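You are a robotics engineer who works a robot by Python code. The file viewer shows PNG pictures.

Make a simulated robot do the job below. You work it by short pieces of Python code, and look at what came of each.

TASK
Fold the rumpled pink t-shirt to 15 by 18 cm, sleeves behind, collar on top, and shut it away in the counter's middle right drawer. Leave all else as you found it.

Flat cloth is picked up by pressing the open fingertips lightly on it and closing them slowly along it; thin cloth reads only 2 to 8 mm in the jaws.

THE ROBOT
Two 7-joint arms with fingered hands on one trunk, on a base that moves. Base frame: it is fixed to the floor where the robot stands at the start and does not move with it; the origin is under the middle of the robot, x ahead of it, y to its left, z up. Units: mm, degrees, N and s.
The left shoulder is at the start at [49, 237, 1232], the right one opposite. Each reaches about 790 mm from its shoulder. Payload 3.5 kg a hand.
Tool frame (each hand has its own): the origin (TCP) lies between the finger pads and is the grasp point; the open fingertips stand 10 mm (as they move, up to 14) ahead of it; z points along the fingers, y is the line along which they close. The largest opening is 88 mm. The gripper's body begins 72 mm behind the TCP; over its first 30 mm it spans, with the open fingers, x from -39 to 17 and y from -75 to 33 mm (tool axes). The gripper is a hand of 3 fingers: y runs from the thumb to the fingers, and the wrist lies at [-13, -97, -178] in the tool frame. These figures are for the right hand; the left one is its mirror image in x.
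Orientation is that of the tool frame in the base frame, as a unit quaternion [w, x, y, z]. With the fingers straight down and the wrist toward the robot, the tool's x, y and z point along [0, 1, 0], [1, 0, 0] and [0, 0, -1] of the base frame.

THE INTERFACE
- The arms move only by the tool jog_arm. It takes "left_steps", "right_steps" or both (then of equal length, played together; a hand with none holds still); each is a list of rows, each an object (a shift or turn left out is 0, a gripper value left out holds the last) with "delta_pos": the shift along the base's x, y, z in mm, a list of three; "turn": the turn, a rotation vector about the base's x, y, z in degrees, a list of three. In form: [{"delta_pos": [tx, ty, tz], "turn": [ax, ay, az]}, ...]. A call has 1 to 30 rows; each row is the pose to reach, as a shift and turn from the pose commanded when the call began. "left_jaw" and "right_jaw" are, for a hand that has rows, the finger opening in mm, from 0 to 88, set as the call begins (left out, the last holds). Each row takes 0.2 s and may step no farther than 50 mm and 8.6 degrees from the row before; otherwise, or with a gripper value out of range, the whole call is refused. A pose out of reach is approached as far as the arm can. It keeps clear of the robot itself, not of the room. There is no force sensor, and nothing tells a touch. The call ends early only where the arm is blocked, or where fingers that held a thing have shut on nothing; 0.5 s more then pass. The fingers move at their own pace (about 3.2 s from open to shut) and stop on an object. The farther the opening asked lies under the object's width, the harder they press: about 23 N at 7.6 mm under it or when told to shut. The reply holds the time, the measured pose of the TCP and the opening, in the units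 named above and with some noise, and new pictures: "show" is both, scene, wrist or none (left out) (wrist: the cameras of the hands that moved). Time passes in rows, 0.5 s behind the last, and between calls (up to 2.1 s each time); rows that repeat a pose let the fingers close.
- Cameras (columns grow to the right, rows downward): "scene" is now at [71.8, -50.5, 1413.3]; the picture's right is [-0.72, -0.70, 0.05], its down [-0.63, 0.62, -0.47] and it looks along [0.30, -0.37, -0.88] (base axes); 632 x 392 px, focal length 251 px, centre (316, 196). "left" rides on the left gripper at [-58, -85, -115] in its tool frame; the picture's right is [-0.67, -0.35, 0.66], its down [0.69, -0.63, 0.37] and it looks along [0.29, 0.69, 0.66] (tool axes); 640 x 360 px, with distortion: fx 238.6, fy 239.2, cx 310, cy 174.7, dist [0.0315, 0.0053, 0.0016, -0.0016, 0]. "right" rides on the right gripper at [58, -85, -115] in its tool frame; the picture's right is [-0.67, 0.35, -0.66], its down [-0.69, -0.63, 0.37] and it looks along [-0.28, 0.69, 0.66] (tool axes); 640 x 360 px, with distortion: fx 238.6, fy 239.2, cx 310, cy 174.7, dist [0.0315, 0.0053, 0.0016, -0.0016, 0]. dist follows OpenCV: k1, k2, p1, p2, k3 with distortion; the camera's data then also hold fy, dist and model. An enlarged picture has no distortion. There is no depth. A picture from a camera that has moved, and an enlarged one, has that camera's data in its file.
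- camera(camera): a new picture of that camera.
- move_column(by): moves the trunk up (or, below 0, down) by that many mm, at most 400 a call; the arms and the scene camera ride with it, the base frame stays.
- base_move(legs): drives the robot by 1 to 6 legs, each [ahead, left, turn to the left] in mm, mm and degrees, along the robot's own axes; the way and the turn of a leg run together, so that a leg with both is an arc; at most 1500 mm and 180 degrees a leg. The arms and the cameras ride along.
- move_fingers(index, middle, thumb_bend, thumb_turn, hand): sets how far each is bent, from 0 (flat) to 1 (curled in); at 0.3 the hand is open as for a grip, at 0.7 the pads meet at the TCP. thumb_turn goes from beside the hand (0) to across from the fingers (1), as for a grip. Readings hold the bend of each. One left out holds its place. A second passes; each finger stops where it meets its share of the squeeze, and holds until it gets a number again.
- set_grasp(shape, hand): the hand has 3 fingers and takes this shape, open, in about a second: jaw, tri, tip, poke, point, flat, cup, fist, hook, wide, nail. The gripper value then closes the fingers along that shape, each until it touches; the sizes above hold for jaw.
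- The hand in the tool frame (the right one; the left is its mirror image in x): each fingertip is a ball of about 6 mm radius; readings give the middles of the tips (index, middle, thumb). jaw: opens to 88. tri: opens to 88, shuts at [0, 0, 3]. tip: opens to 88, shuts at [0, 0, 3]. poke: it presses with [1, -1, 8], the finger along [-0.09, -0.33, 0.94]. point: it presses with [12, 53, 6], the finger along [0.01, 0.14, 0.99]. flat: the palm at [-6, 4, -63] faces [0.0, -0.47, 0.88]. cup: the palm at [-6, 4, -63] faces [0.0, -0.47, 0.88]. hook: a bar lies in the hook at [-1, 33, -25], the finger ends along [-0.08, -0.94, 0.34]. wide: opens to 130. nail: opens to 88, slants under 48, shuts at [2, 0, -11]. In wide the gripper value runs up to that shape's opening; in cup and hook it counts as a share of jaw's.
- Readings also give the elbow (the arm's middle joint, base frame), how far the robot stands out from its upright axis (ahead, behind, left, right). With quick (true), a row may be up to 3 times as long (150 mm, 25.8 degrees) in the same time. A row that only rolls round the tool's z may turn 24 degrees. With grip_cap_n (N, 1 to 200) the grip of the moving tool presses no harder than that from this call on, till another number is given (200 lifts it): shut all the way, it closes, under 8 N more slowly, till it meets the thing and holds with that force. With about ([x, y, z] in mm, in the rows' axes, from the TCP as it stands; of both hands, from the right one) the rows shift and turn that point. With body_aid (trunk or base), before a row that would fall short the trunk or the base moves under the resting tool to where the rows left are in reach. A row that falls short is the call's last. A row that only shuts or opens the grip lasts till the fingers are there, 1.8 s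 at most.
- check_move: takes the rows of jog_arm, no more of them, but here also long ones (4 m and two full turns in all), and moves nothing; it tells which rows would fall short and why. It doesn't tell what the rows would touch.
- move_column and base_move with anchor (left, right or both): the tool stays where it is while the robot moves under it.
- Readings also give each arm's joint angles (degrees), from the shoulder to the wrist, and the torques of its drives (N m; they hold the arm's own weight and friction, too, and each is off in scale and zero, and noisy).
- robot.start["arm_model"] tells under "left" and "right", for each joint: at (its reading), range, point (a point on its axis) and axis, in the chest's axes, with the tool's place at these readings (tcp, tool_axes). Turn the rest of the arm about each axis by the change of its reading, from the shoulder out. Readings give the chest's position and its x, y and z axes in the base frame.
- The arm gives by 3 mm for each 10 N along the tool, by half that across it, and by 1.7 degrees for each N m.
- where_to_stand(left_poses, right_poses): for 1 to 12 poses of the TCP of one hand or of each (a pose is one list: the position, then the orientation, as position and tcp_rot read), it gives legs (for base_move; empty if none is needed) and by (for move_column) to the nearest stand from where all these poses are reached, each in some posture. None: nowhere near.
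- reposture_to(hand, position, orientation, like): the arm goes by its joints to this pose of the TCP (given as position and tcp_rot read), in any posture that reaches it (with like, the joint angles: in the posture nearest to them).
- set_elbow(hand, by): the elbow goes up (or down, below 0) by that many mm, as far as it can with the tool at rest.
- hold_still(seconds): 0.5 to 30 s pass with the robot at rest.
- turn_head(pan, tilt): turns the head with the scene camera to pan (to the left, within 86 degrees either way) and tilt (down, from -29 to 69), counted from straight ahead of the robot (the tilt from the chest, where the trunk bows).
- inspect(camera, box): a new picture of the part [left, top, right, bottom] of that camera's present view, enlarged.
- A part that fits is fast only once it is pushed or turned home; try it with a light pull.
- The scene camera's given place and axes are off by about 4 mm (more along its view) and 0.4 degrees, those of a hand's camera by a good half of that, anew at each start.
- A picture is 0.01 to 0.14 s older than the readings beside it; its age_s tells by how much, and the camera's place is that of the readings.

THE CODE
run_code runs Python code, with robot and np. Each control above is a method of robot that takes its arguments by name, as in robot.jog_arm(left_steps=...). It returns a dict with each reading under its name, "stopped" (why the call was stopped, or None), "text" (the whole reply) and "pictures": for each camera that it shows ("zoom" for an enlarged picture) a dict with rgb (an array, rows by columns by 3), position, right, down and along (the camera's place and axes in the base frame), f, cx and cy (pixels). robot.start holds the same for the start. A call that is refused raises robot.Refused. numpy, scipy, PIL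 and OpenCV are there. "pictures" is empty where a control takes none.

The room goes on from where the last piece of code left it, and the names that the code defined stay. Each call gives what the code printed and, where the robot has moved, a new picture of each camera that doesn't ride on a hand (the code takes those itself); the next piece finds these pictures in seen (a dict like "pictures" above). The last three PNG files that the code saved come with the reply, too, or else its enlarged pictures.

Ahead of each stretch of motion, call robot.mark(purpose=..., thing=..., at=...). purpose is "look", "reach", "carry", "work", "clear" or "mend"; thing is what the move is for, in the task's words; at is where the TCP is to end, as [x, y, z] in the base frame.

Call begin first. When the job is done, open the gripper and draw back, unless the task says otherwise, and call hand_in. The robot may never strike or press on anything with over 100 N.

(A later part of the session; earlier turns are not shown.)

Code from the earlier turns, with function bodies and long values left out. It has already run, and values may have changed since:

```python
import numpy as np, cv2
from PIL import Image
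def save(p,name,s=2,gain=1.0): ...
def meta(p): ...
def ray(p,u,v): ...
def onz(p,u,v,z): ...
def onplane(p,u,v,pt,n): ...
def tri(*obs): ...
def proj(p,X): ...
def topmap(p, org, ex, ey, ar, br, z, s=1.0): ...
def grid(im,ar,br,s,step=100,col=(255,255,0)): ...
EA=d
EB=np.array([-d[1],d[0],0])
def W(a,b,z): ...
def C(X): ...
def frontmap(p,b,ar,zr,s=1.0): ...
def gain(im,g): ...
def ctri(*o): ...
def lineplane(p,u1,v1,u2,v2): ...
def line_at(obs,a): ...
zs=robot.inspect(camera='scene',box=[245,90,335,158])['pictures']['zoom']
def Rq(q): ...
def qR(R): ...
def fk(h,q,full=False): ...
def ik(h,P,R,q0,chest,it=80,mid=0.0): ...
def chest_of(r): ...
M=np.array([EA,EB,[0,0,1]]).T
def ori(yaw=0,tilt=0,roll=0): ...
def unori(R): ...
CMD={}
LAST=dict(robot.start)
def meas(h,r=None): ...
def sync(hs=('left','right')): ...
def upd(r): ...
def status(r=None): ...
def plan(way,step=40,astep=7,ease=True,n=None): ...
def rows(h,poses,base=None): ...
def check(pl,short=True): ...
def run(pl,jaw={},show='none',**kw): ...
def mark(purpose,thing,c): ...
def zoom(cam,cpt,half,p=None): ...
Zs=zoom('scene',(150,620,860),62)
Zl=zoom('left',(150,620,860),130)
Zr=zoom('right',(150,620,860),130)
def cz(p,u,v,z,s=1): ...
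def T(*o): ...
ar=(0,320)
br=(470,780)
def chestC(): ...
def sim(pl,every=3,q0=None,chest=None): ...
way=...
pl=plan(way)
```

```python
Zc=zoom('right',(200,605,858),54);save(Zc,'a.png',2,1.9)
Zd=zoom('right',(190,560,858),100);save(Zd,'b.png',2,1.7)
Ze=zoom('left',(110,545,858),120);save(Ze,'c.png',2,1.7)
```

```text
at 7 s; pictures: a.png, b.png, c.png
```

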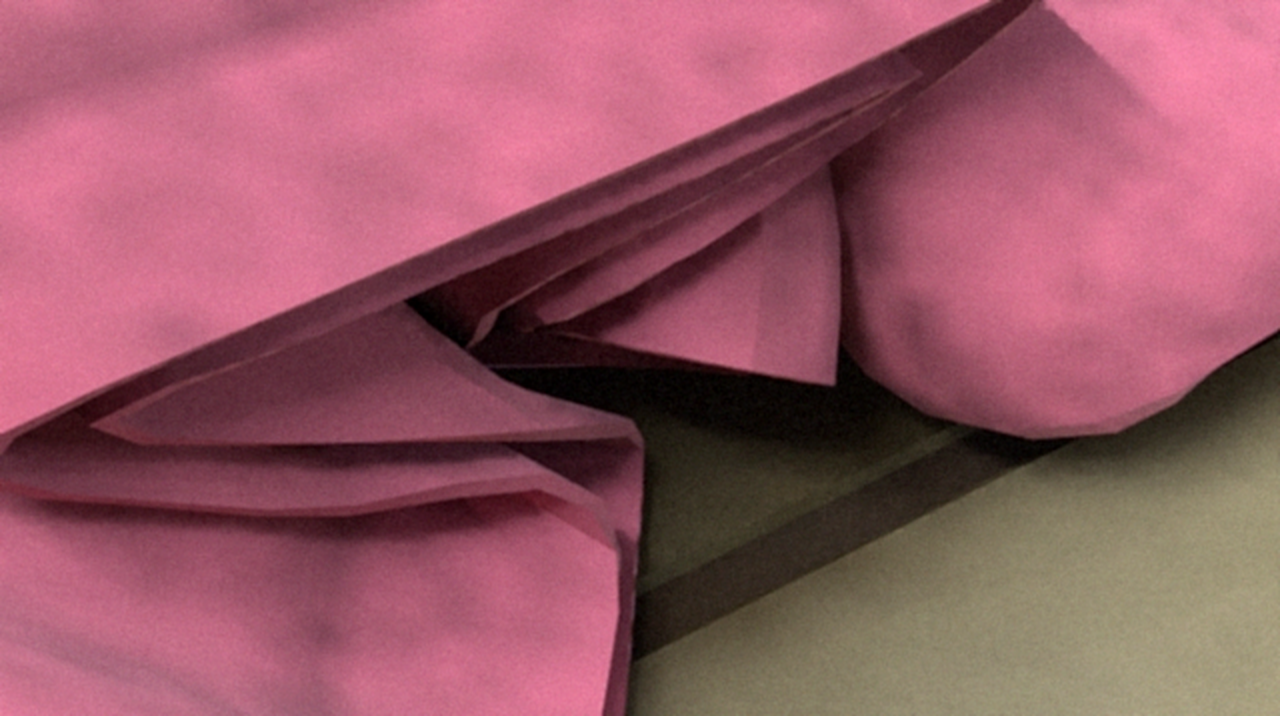

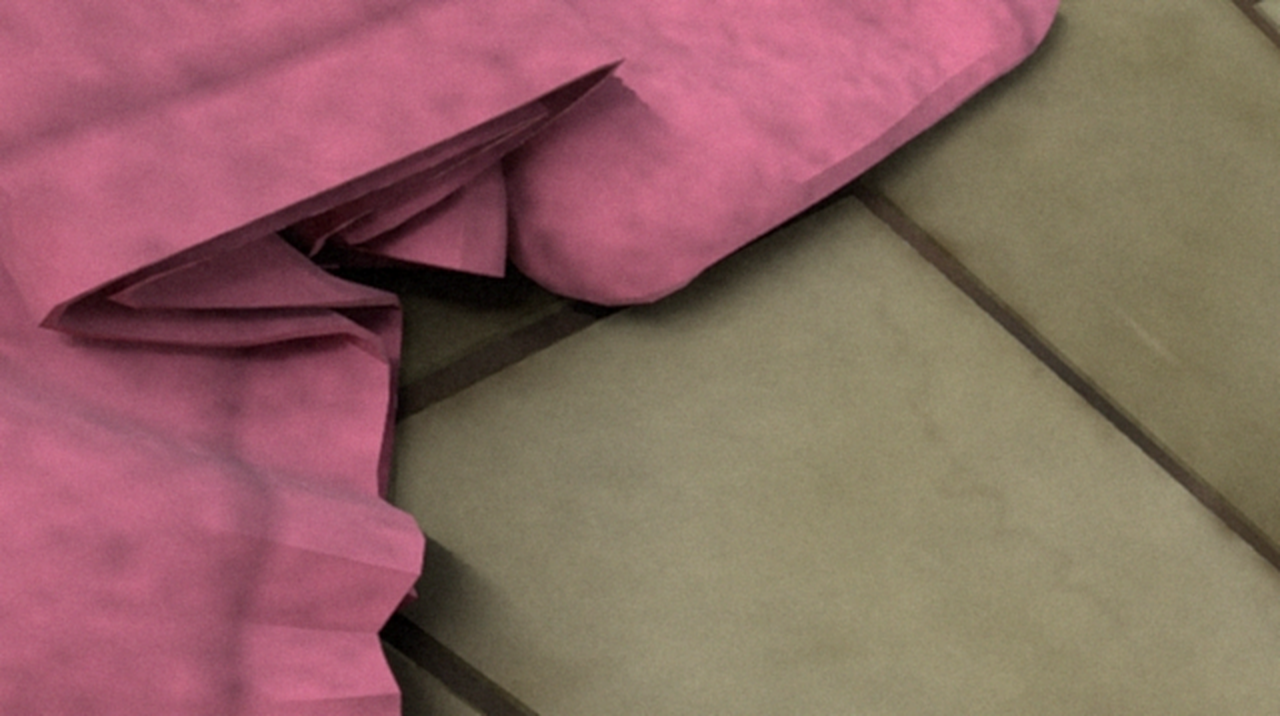

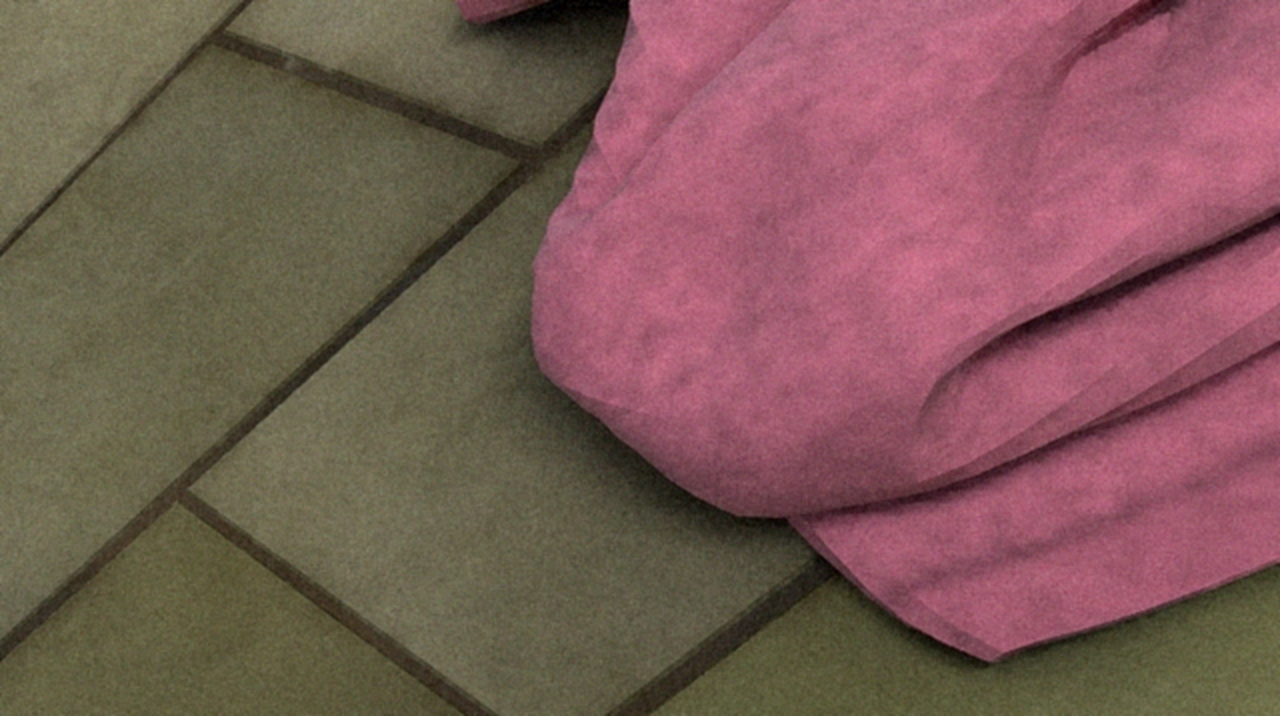

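```python
pl=plan({'left':[((120,548,975),ori(-25)),((226,545,895),ori(-33))]})
pl2=plan({'left':[((120,548,975),ori(-25)),((226,545,895),ori(-33)),((226,545,861),ori(-33)),((175,555,1000),ori(-33,10)),((70,575,1040),ori(-30,15)),((-55,585,975),ori(-25,8)),((-105,585,875),ori(-20))]})
ok=check(pl2);sim(pl2,4)
```

```text
25 rows: every row is in reach
left 0 [ -76.  559. 1001.] [-2. -0. -0.] e0 [42, 63, -40, 136, 75, -107, 102] elb [-351.  352. 1129.] wr [ -91.  463. 1179.]
left 4 [ 76. 550. 985.] [-19.  -0.  -0.] e0 [56, 40, -57, 129, 70, -111, 102] elb [-247.  435. 1098.] wr [  32.  463. 1163.]
left 8 [216. 545. 919.] [-31.   0.   0.] e0 [59, 18, -68, 106, 56, -97, 90] elb [-130.  454. 1066.] wr [ 155.  469. 1097.]
left 12 [205. 549. 936.] [-33.   6.   0.] e0 [58, 21, -67, 112, 50, -94, 88] elb [-152.  449. 1064.] wr [ 132.  460. 1103.]
left 16 [  95.  571. 1037.] [-31.  14.   0.] e0 [57, 44, -54, 132, 59, -94, 86] elb [-262.  434. 1115.] wr [  15.  460. 1186.]
left 20 [-44. 585. 985.] [-26.   9.  -0.] e0 [41, 67, -46, 131, 59, -71, 69] elb [-361.  341. 1138.] wr [-109.  479. 1146.]
left 24 [-105.  585.  875.] [-20.   0.   0.] e0 [32, 65, -50, 118, 53, -62, 61] elb [-363.  314. 1108.] wr [-150.  498. 1053.]
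at 7 s; pictures: scene
```

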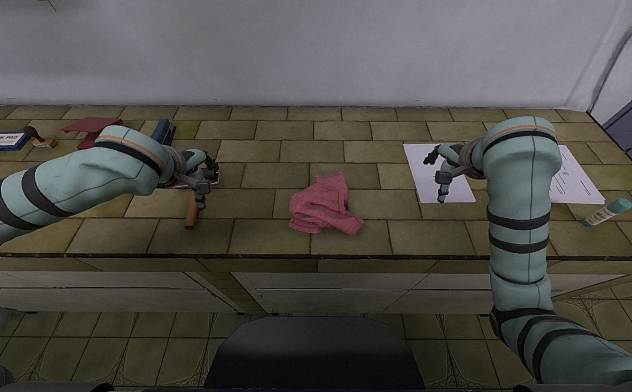

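```python
mark('reach','pink t-shirt',[226,545,861])
pl=plan({'left':[((120,548,975),ori(-25)),((226,545,885),ori(-33))]})
r=run(pl,{'left':72},show='wrist');status(r);print(r['left_fingertips'],r['left_joint torques'])
L1=r['pictures']['left'];save(L1,'a.png',2,1.4)
Zr=zoom('right',(226,545,858),130);save(Zr,'b.png',2,1.5)
```

```text
left [226.  544.4 884.9] [-33.   -0.3   0.1] err [ 0.  -0.6 -0.1] grip 70.7 q [54, 14, -68, 101, 49, -92, 83] elbow [-122.  433. 1039.]
right [ 377.   583.9 1001.2] [ 0.5 -0.2  0.1] err [ 0.1 -0.3 -0.1] grip 87.8 q [22, 22, 1, 131, 73, -141, 73] elbow [470. 314. 965.]
t 9.4 base [131. 154.] 0.4 chest [ 131.  145. 1224.] travel [-298.0, 156.0]
[[-4.8, 42.4, 2.3], [9.3, 42.7, 3.3], [-0.6, -43.8, 2.5]] [10.32, -0.27, 4.09, 3.52, -0.34, 0.21, 0.11]
at 9 s; pictures: scene, a.png, b.png
```

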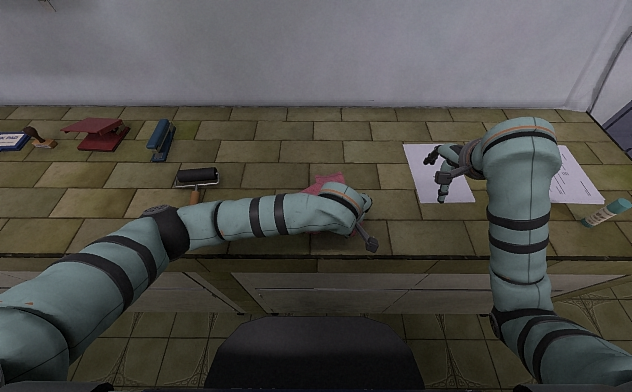

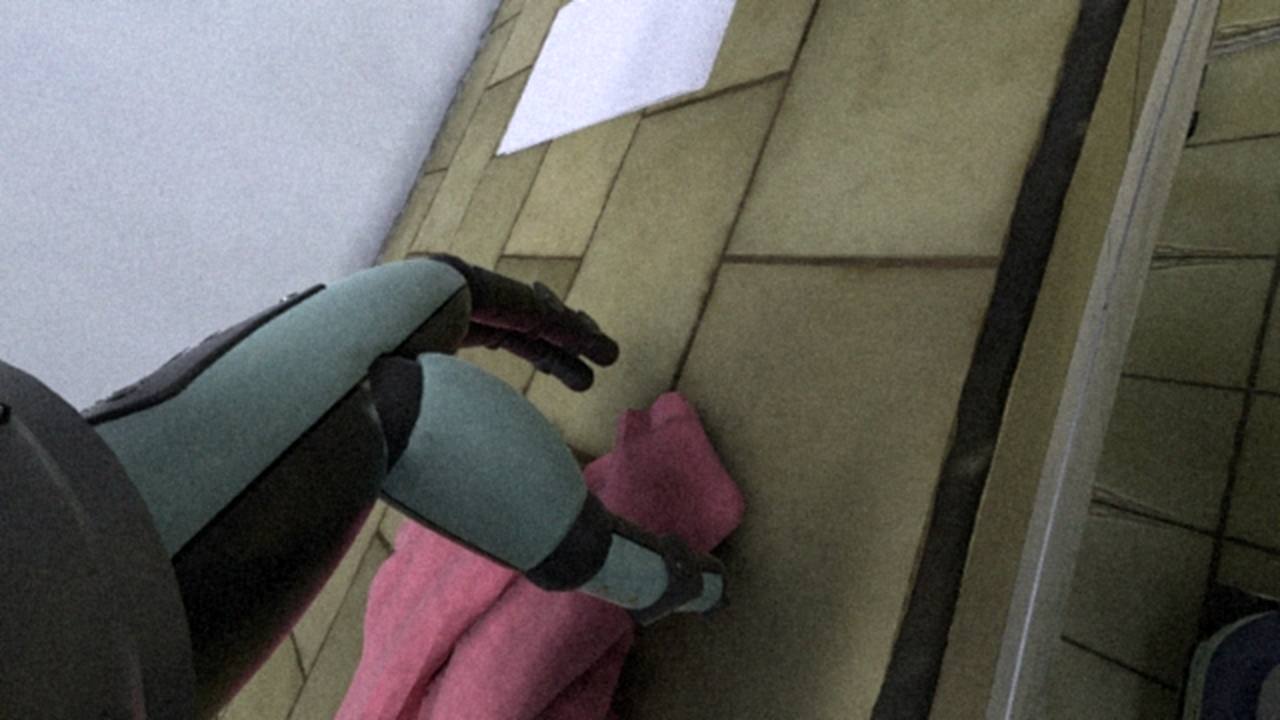

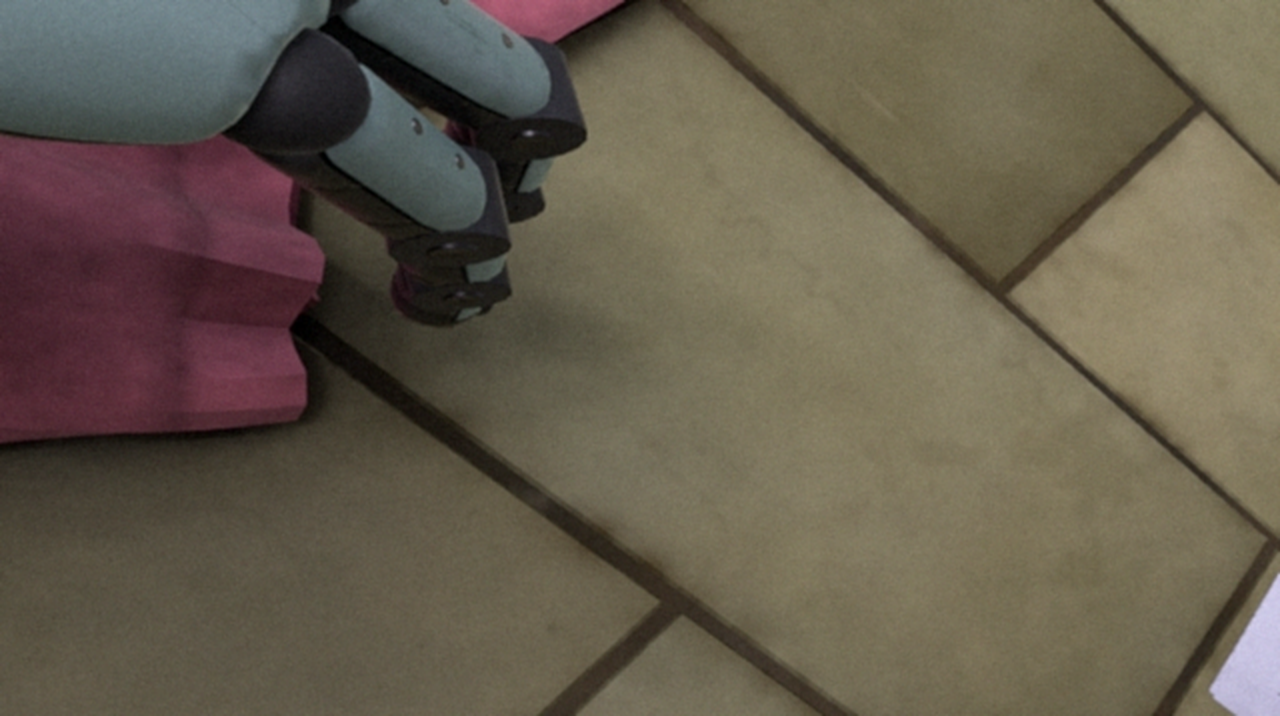

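```python
print(T((L1,721,259,2),(Zr,678,598,2)))
print(T((L1,792,71,2),(Zr,1276,538,2)))
print('lobe tip',T((L1,672,393,2),(Zr,305,395,2)))
print(cz(L1,744,510,856,2),cz(L1,628,410,866,2))
def tips(h,r=None):
    r=r or LAST;p,R=meas(h,r);return (R.apply(np.array(r[h+'_fingertips']))+p).round(1)
print(tips('left'))
```

```text
(array([311.1, 574. , 844.5]), [0.8, 0.8])
(array([403.5, 614. , 861.3]), [41.9, 41.9])
lobe tip (array([247. , 562.6, 855.7]), [1.8, 1.8])
[216.8 519.2 856. ] [233.  573.1 866. ]
[[253.1 577.3 882.3]
 [241.4 585.2 881.4]
 [202.7 507.3 882.7]]
at 9 s; pictures: none, as the robot has not moved
```

```python
ZC=846.0
def hold(hs,n): return {h:[CMD[h]]*n for h in hs}
r=run(plan({'left':[((222,546,858),ori(-33))]},step=14));print(r['left_joint torques'],tips('left'))
r=run(hold(['left'],1),{'left':0});print(r['left_grip_width'],r['left_fingertips'],r['left_joint torques'],r['time'])
if r['left_grip_width']>12:
    r=run(hold(['left'],3));print(r['left_grip_width'],r['left_fingertips'],r['left_joint torques'],r['time'])
status(r)
Zr=zoom('right',(222,546,858),110);save(Zr,'b.png',2,1.5)
```

```text
[10.95, -0.07, 4.01, 3.42, -0.24, 0.16, 0.1] [[248.5 579.  856.1]
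 [236.9 587.  855.1]
 [198.1 509.  856.5]]
0.0 [[-5.1, 2.6, 2.8], [10.6, 2.0, 3.9], [-0.6, -10.7, 2.7]] [10.12, -0.44, 3.25, 3.1, -0.14, 0.14, 0.1] 14.4
left [221.5 546.2 859.2] [-33.   -0.4  -0. ] err [-0.5  0.2  1.2] grip 0.0 q [52, 15, -70, 99, 45, -87, 81] elbow [-126.  426. 1031.]
right [ 377.1  583.8 1001.2] [ 0.5 -0.2  0.1] err [ 0.3 -0.3 -0.1] grip 87.8 q [22, 22, 1, 131, 73, -141, 73] elbow [470. 314. 965.]
t 14.4 base [131. 154.] 0.4 chest [ 131.  145. 1224.] travel [-298.0, 156.0]
at 14 s; pictures: scene, b.png
```

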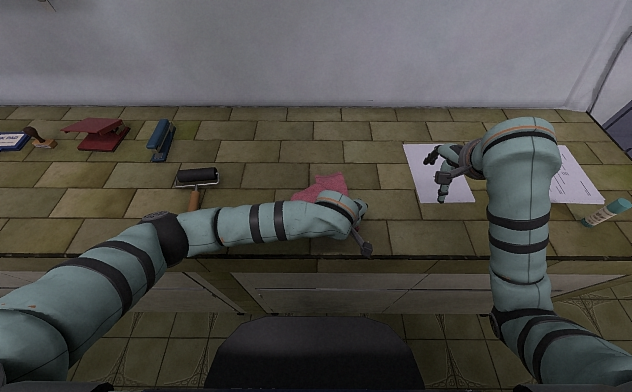

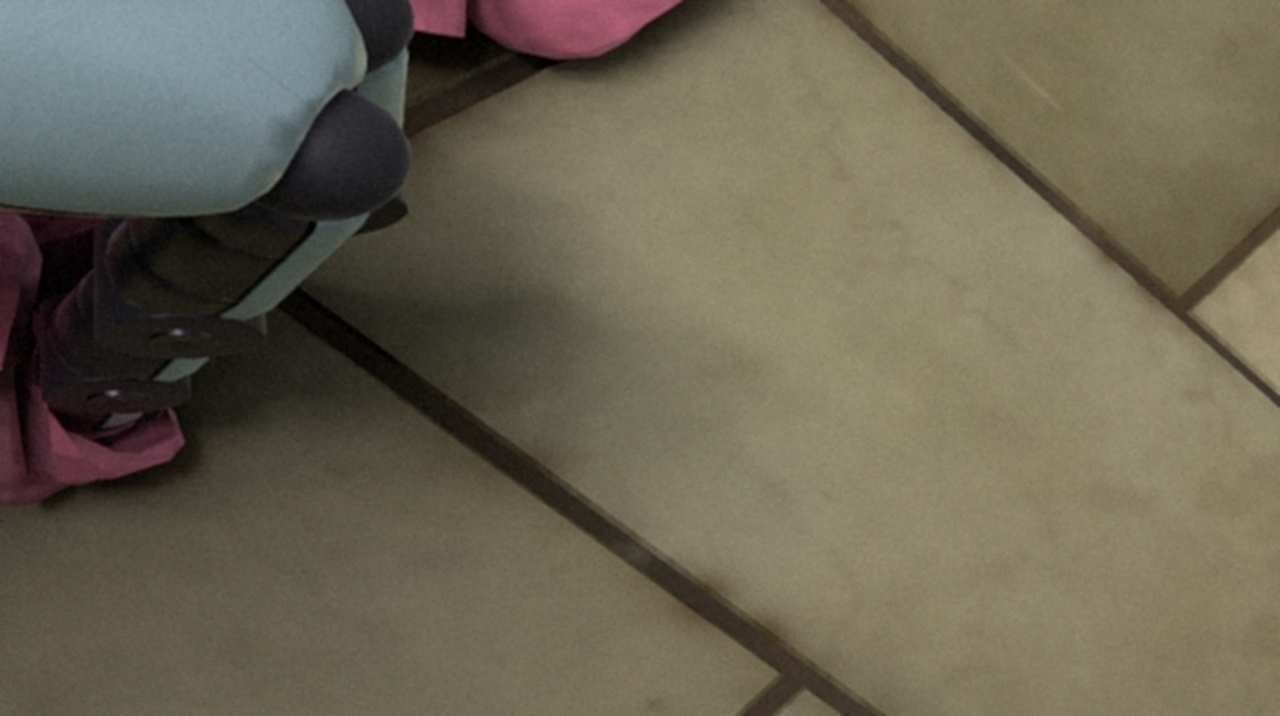

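```python
mark('work','pink t-shirt',[-105,585,875])
r=run(plan({'left':[((210,548,915),ori(-33,3)),((165,556,1000),ori(-33,10))]},step=25),show='wrist');status(r);print(r['left_fingertips'])
save(r['pictures']['left'],'a.png',1.5,1.4)
Rr=robot.camera(camera='right')['pictures']['right'];save(Rr,'b.png',2,1.5)
```

```text
left [ 164.3  555.7 1000.1] [-32.8   9.8  -0.3] err [-0.7 -0.3  0.1] grip 0.0 q [56, 29, -58, 124, 57, -101, 87] elbow [-190.  445. 1077.]
right [ 376.8  584.  1001.2] [ 0.5 -0.2  0.1] err [-0.1 -0.2 -0.1] grip 87.8 q [22, 22, 1, 131, 73, -141, 73] elbow [470. 314. 965.]
t 16.5 base [131. 154.] 0.4 chest [ 131.  146. 1223.] travel [-298.0, 156.0]
[[-5.8, 1.9, 4.0], [9.2, 1.7, 4.2], [-0.7, -10.7, 2.9]]
at 17 s; pictures: scene, a.png, b.png
```

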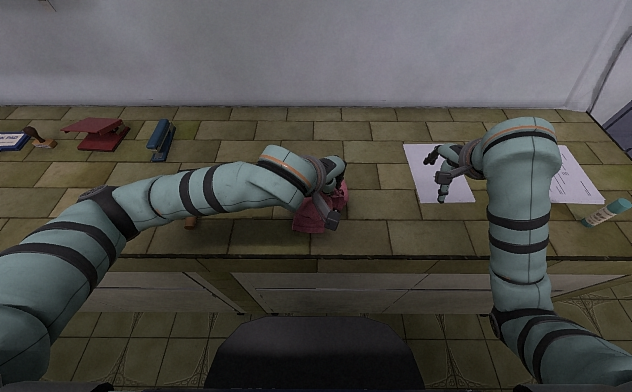

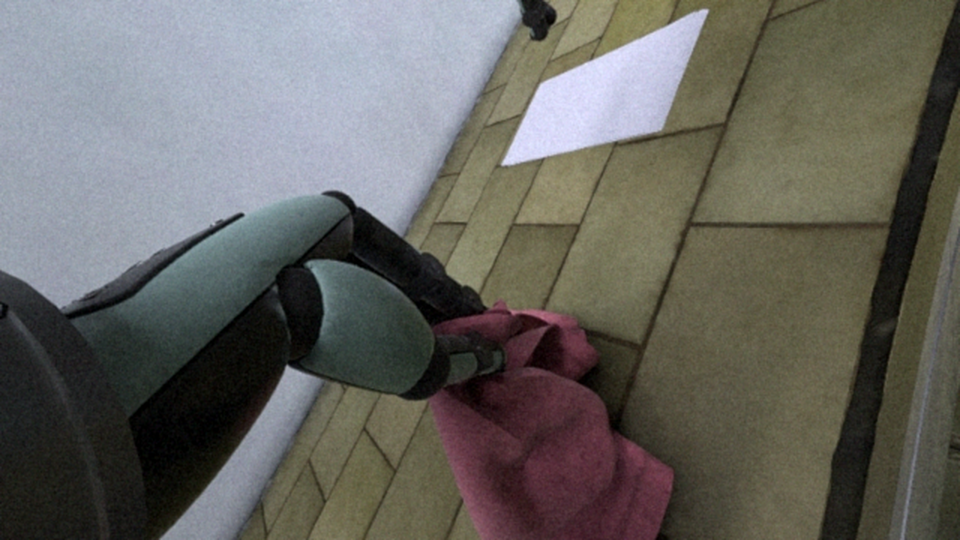

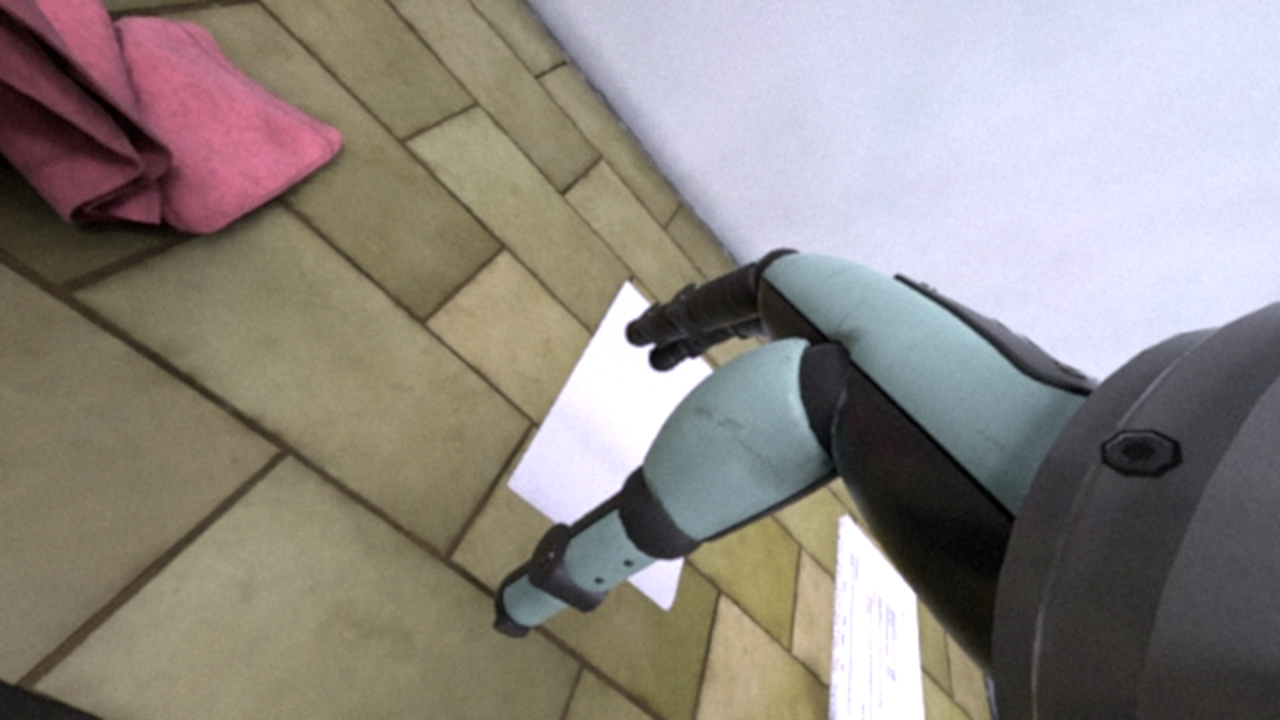

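```python
r=run(plan({'left':[((70,570,1030),ori(-30,14)),((-50,578,975),ori(-25,8)),((-100,580,885),ori(-20))]},step=32));status(r)
def look(c=(130,640,850),half=125,ar=(-160,420),br=(440,900),z=850,s=2.4,name='a.png',mapname='b.png'):
    Z=zoom('scene',c,half);save(Z,name,2,1.5)
    if mapname: Image.fromarray(grid(gain(topmap(Z,[0,0,0],EA,EB,ar,br,z,s),1.5),ar,br,s,20 if s>2.2 else 50)).save(mapname)
    return Z
Z1=look((70,620,850),105,ar=(-160,300),br=(460,800),z=858,s=3)
```

```text
left [-100.3  579.6  885.8] [-20.1  -0.    0.3] err [-0.3 -0.4  0.8] grip 0.0 q [29, 64, -45, 121, 55, -67, 61] elbow [-361.  305. 1099.]
right [ 375.9  583.8 1001.5] [ 0.5 -0.3  0. ] err [-0.9 -0.3  0.2] grip 87.8 q [22, 22, 1, 131, 73, -141, 73] elbow [470. 314. 965.]
t 20.7 base [131. 154.] 0.4 chest [ 130.  145. 1223.] travel [-298.0, 156.0]
at 21 s; pictures: scene, a.png, b.png
```

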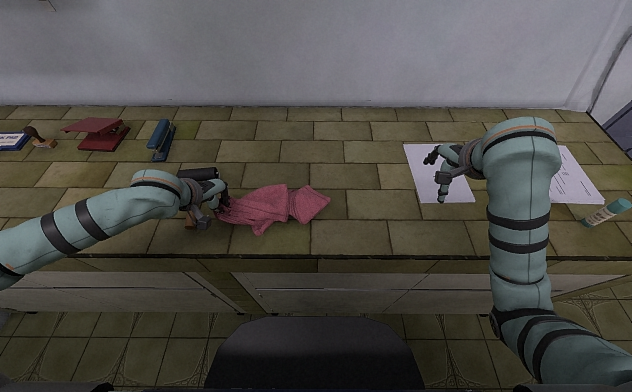

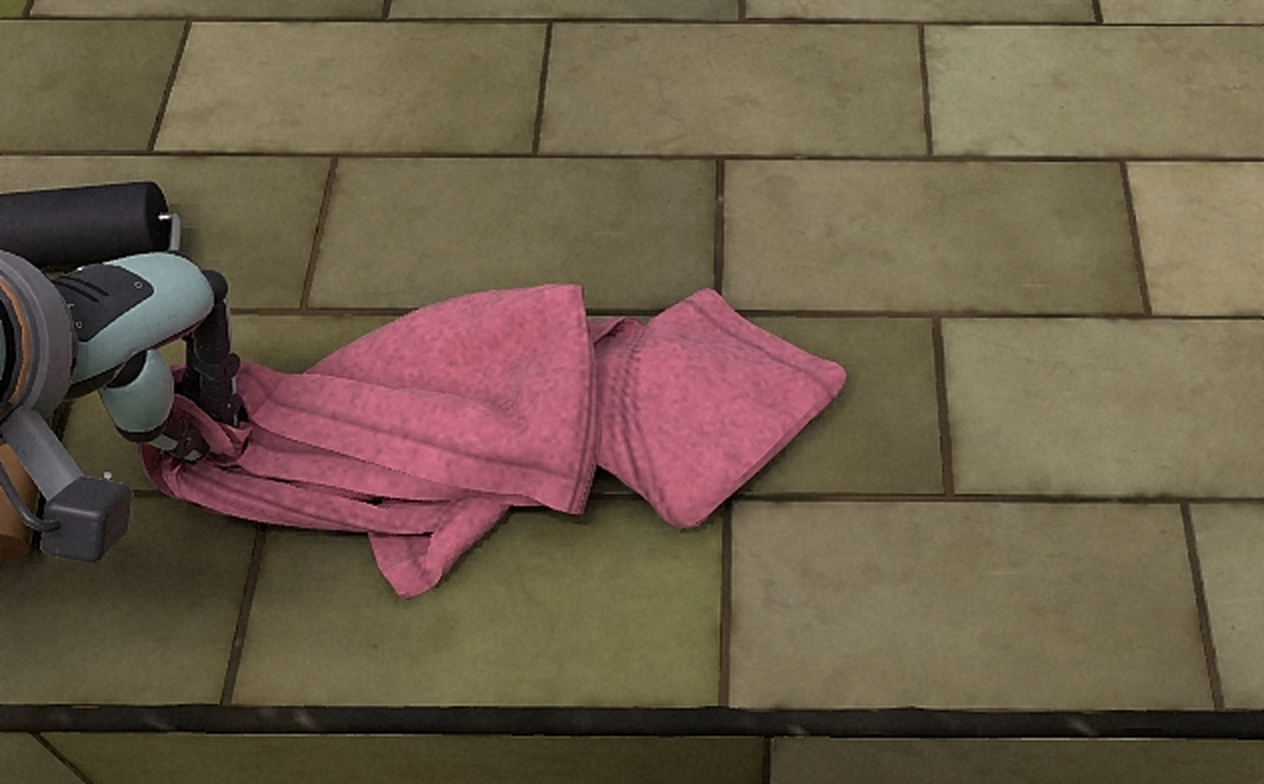

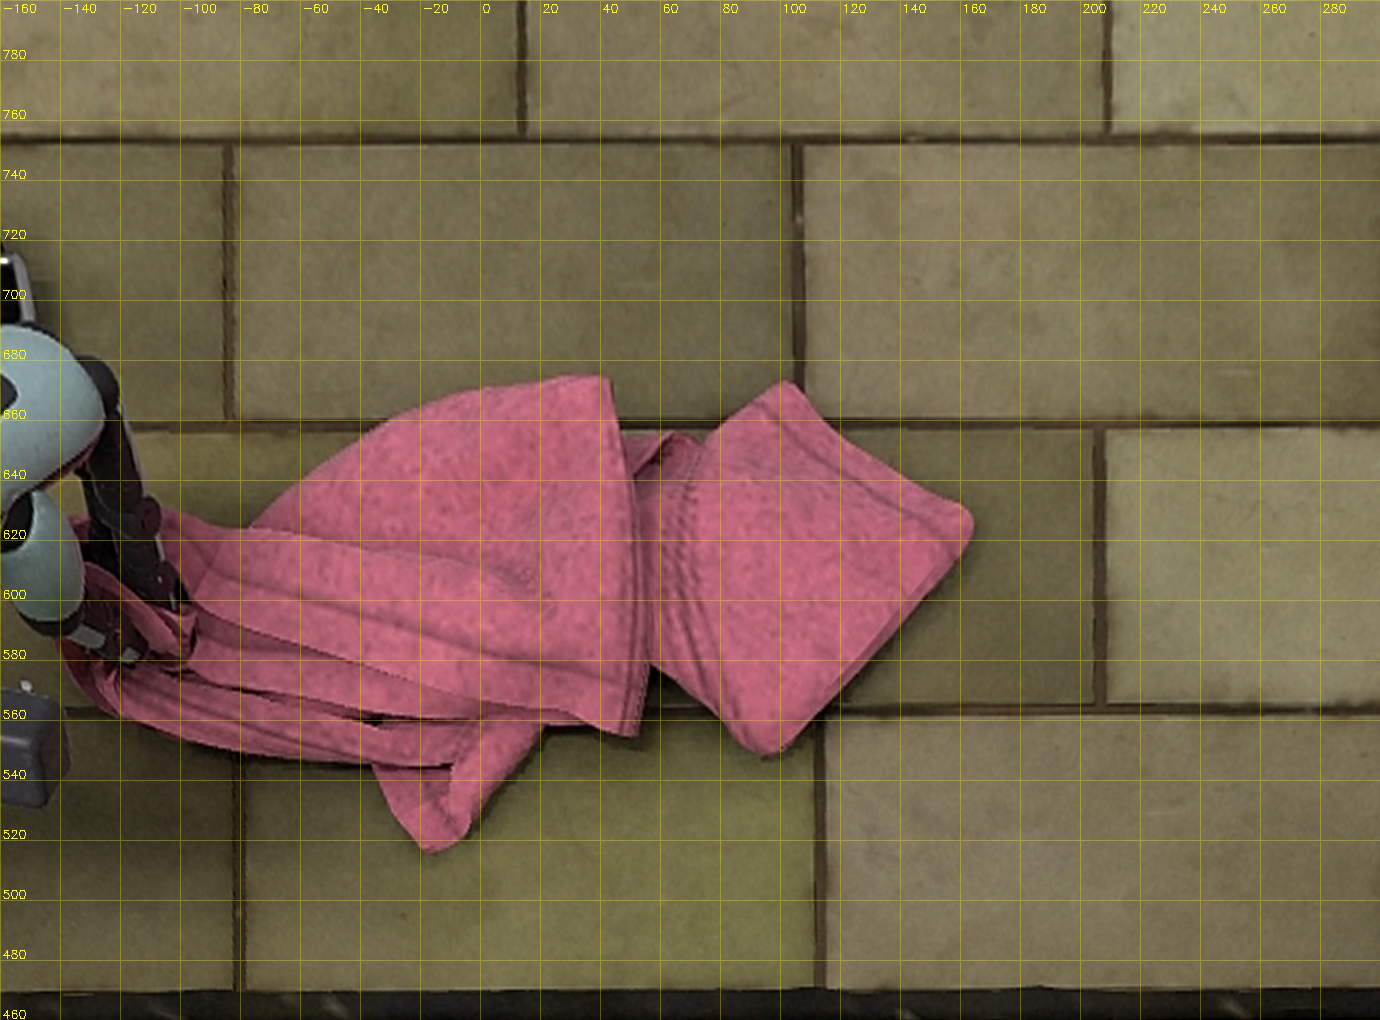

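```python
Z1=zoom('scene',(20,600,858),68);save(Z1,'a.png',2.4,1.6)
L2=robot.camera(camera='left')['pictures']['left'];save(L2,'b.png',2,1.5)
R2=robot.camera(camera='right')['pictures']['right'];save(R2,'c.png',2,1.3)
```

```text
at 21 s; pictures: a.png, b.png, c.png
```

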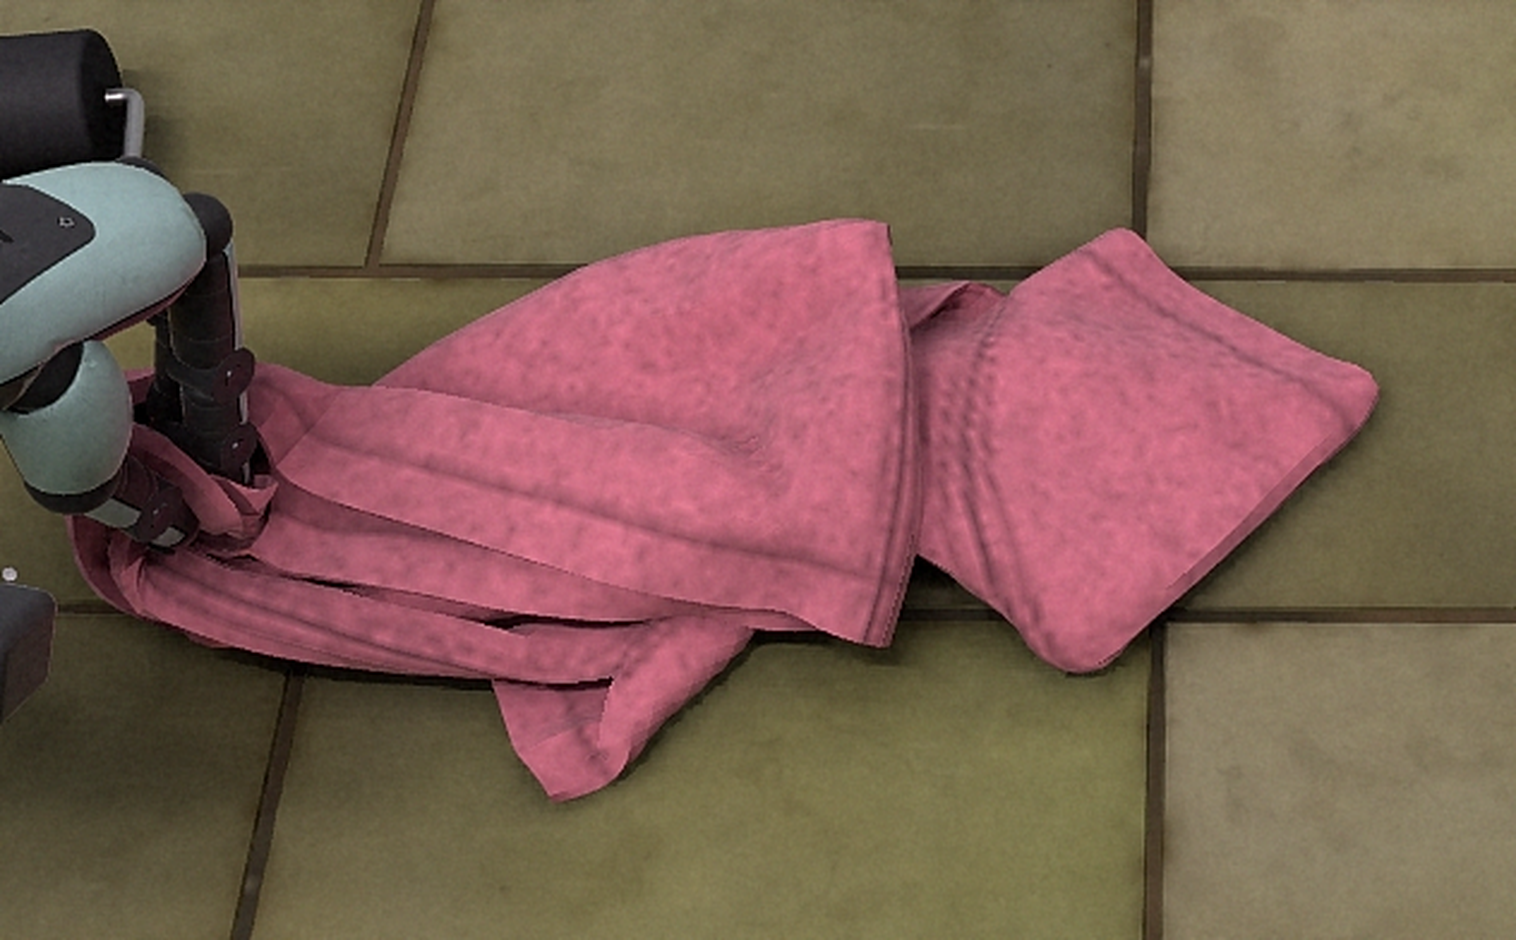

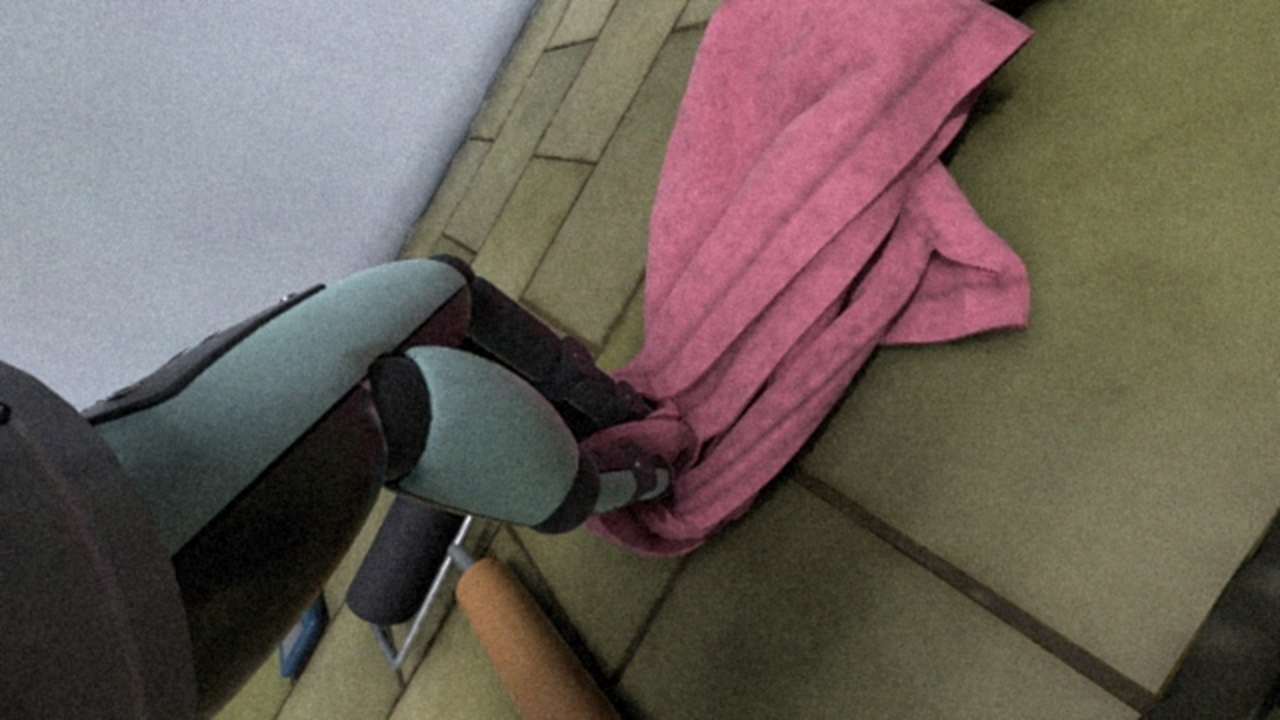

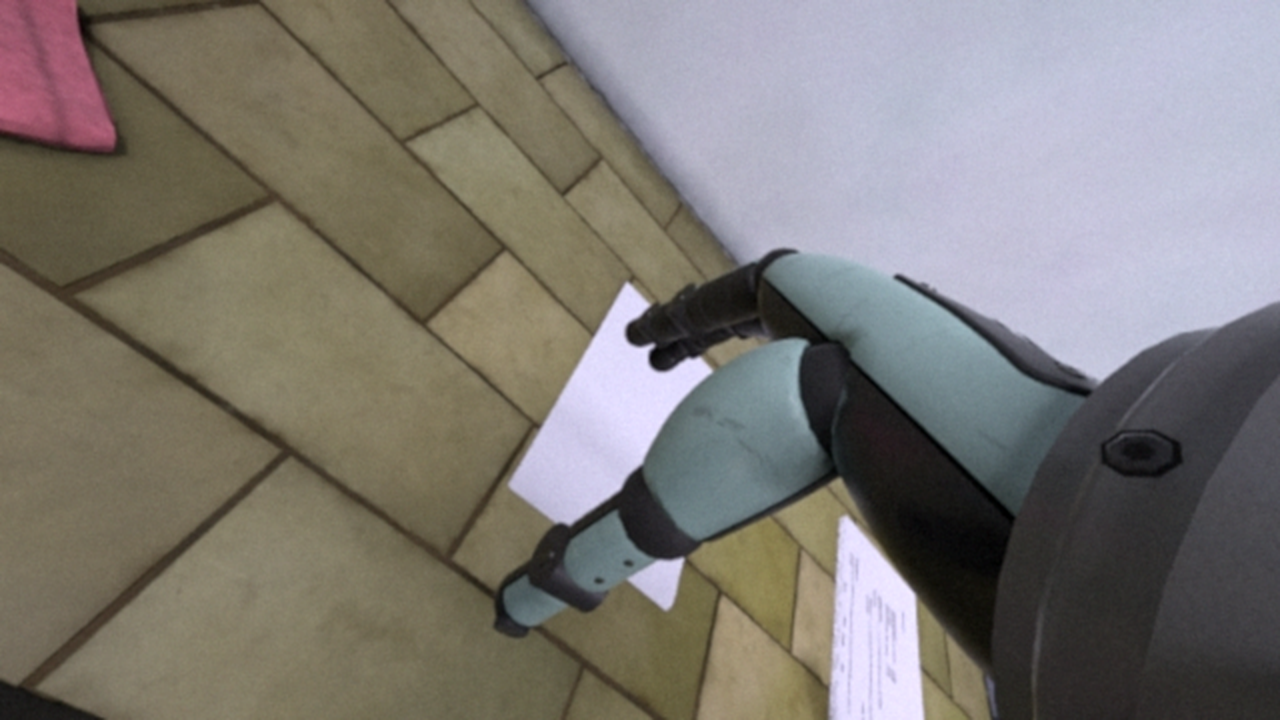

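```python
print('corner1',T((Z1,888,645,2.4),(L2,1031,35,2)))
print('cuff',T((Z1,556,799,2.4),(L2,1027,324,2)))
print('x',T((Z1,752,631,2.4),(L2,940,160,2)))
Zl=zoom('left',(30,565,862),75);save(Zl,'a.png',2,1.7)
Zq=zoom('scene',(45,570,862),53);save(Zq,'b.png',2.4,1.8)
```

```text
corner1 (array([ 53.4, 549.9, 867.2]), [0.0, 0.0])
cuff (array([-19.6, 518.5, 851.2]), [0.8, 0.8])
x (array([ 21. , 558.1, 857.8]), [0.1, 0.1])
at 21 s; pictures: a.png, b.png
```

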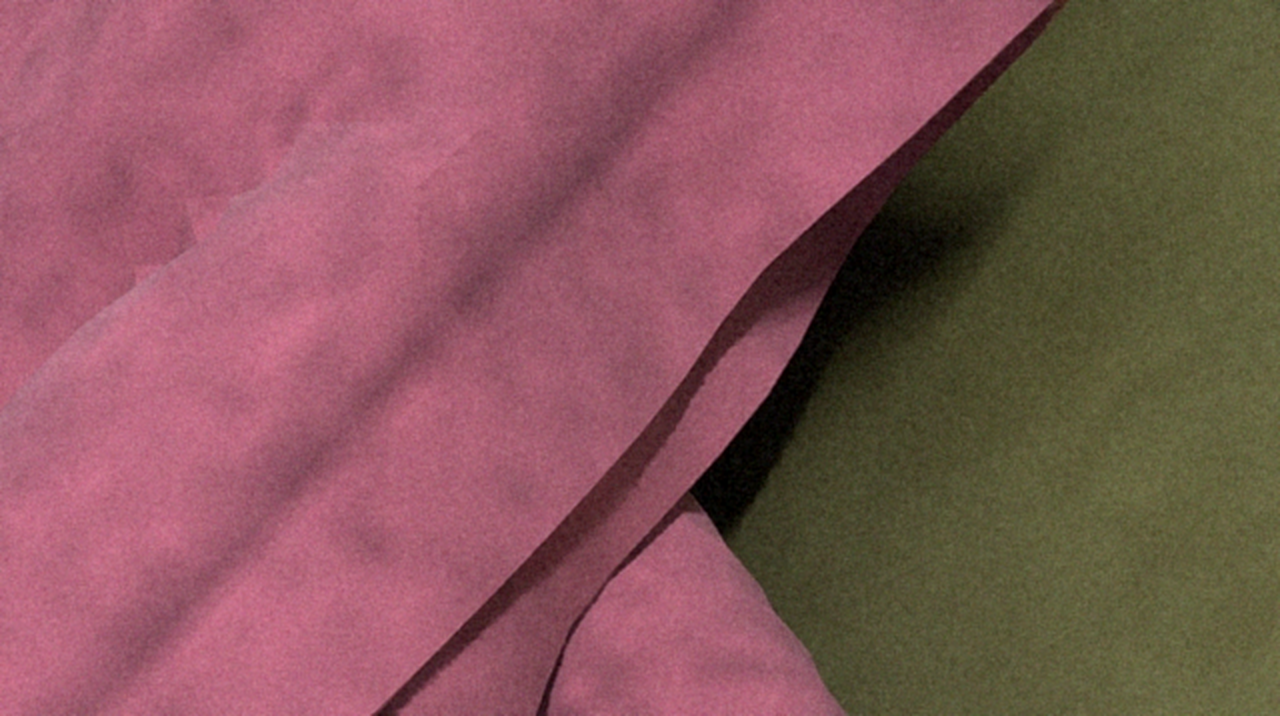

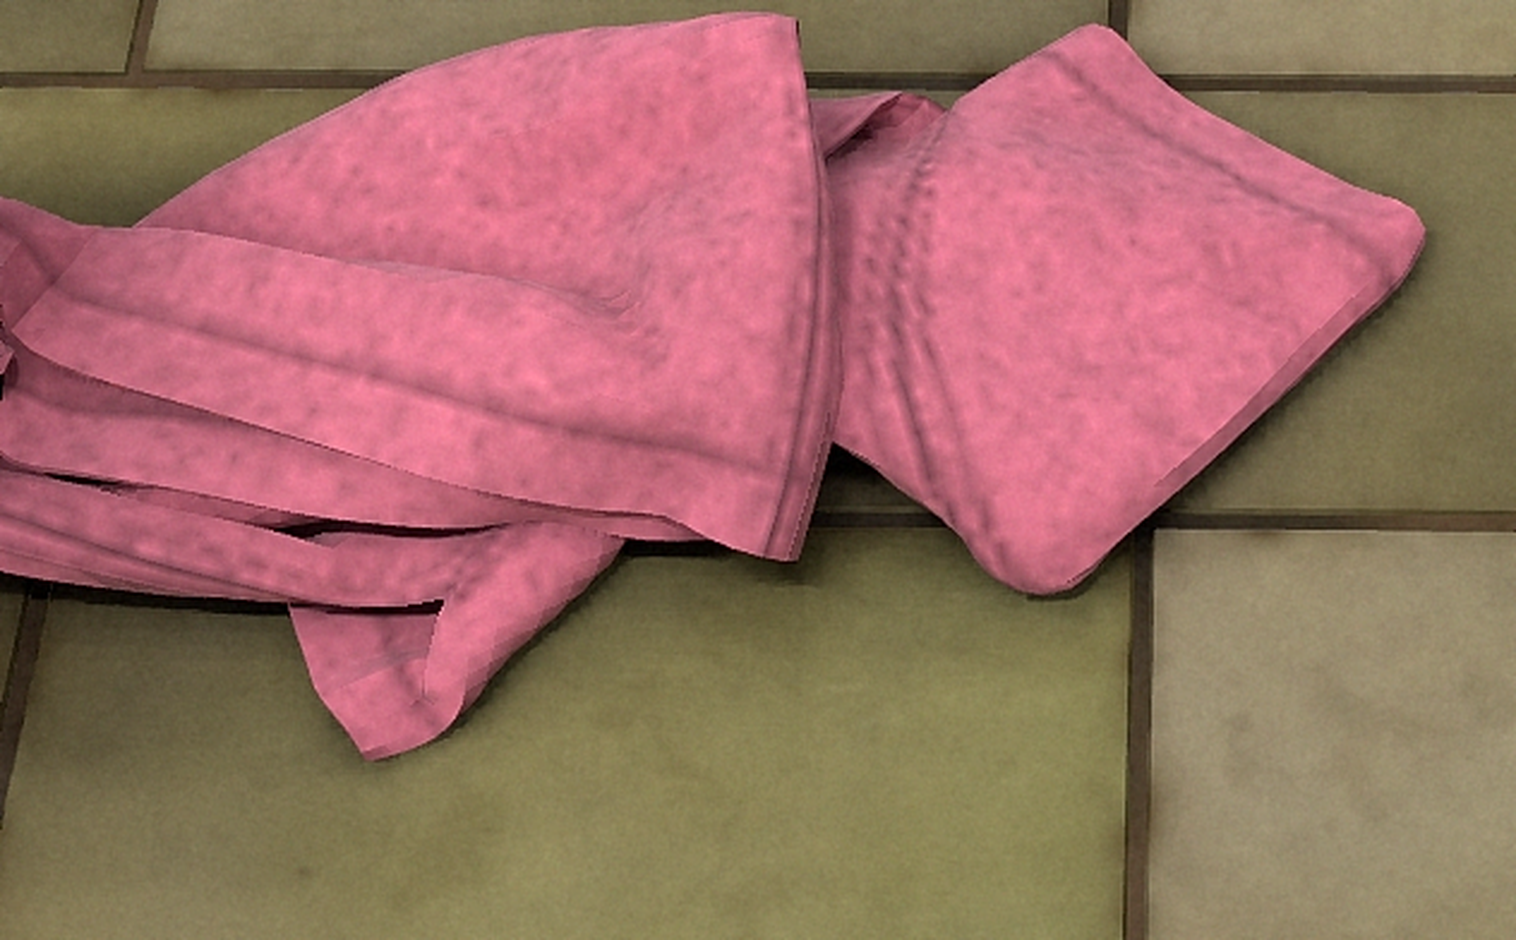

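```python
G=np.array([39.5,566.5,868.5]);dv=np.array([-np.sin(np.radians(40)),np.cos(np.radians(40)),0])
wayR=[((220,545,950),ori(25,28)),(G-45*dv+[0,0,6],ori(40,45)),(G,ori(40,45)),((90,590,970),ori(35,40)),((215,660,1170),ori(20,45))]
wayL=[CMD['left']]*3+[((-70,595,980),ori(-20,20)),((35,660,1170),ori(-20,45))]
pl=plan({'right':wayR,'left':wayL});check(pl);sim(pl,4)
```

```text
22 rows: every row is in reach
right 0 [366. 580. 999.] [2. 2. 0.] e0 [20, 24, -2, 132, 70, -133, 70] elb [483. 305. 967.] wr [ 385.  478. 1174.]
right 4 [256. 551. 964.] [19. 22.  1.] e0 [5, 24, -22, 139, 32, -84, 45] elb [482. 221. 944.] wr [ 323.  409. 1092.]
right 8 [122. 535. 898.] [34. 39.  1.] e0 [0, 17, -41, 120, -2, -37, 33] elb [441. 190. 929.] wr [239. 388. 976.]
right 12 [ 51. 577. 892.] [38. 43.  0.] e0 [10, 8, -44, 104, -9, -28, 34] elb [391. 242. 925.] wr [179. 434. 955.]
right 16 [ 128.  610. 1036.] [30. 42. -0.] e0 [20, 15, -33, 127, 15, -65, 41] elb [422. 303. 946.] wr [ 234.  451. 1105.]
right 20 [ 206.  655. 1158.] [21. 45. -0.] e0 [34, 18, -16, 132, 33, -86, 47] elb [430. 376. 989.] wr [ 287.  478. 1216.]
right 21 [ 215.  660. 1170.] [20. 45. -0.] e0 [36, 19, -15, 132, 35, -88, 48] elb [433. 384. 996.] wr [ 293.  482. 1227.]
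left 0 [-100.  580.  885.] [-20.   0.   0.] e0 [29, 63, -45, 120, 55, -66, 60] elb [-361.  307. 1096.] wr [-145.  493. 1063.]
left 4 [-100.  580.  885.] [-20.   0.   0.] e0 [29, 63, -45, 120, 55, -66, 60] elb [-361.  306. 1096.] wr [-145.  493. 1063.]
left 8 [-100.  580.  885.] [-20.   0.   0.] e0 [28, 63, -45, 120, 55, -66, 60] elb [-361.  306. 1096.] wr [-145.  493. 1063.]
left 12 [-94. 583. 907.] [-20.   7.  -0.] e0 [25, 64, -41, 124, 47, -63, 62] elb [-366.  291. 1093.] wr [-146.  475. 1070.]
left 16 [ -42.  611. 1043.] [-20.  28.  -0.] e0 [29, 60, -31, 136, 39, -70, 72] elb [-353.  314. 1089.] wr [-112.  456. 1154.]
left 20 [  27.  654. 1158.] [-20.  43.   0.] e0 [45, 46, -31, 133, 35, -80, 74] elb [-289.  394. 1084.] wr [ -51.  478. 1221.]
left 21 [  35.  660. 1170.] [-20.  45.   0.] e0 [46, 44, -31, 132, 34, -80, 74] elb [-280.  403. 1085.] wr [ -43.  482. 1227.]
at 21 s; pictures: scene
```

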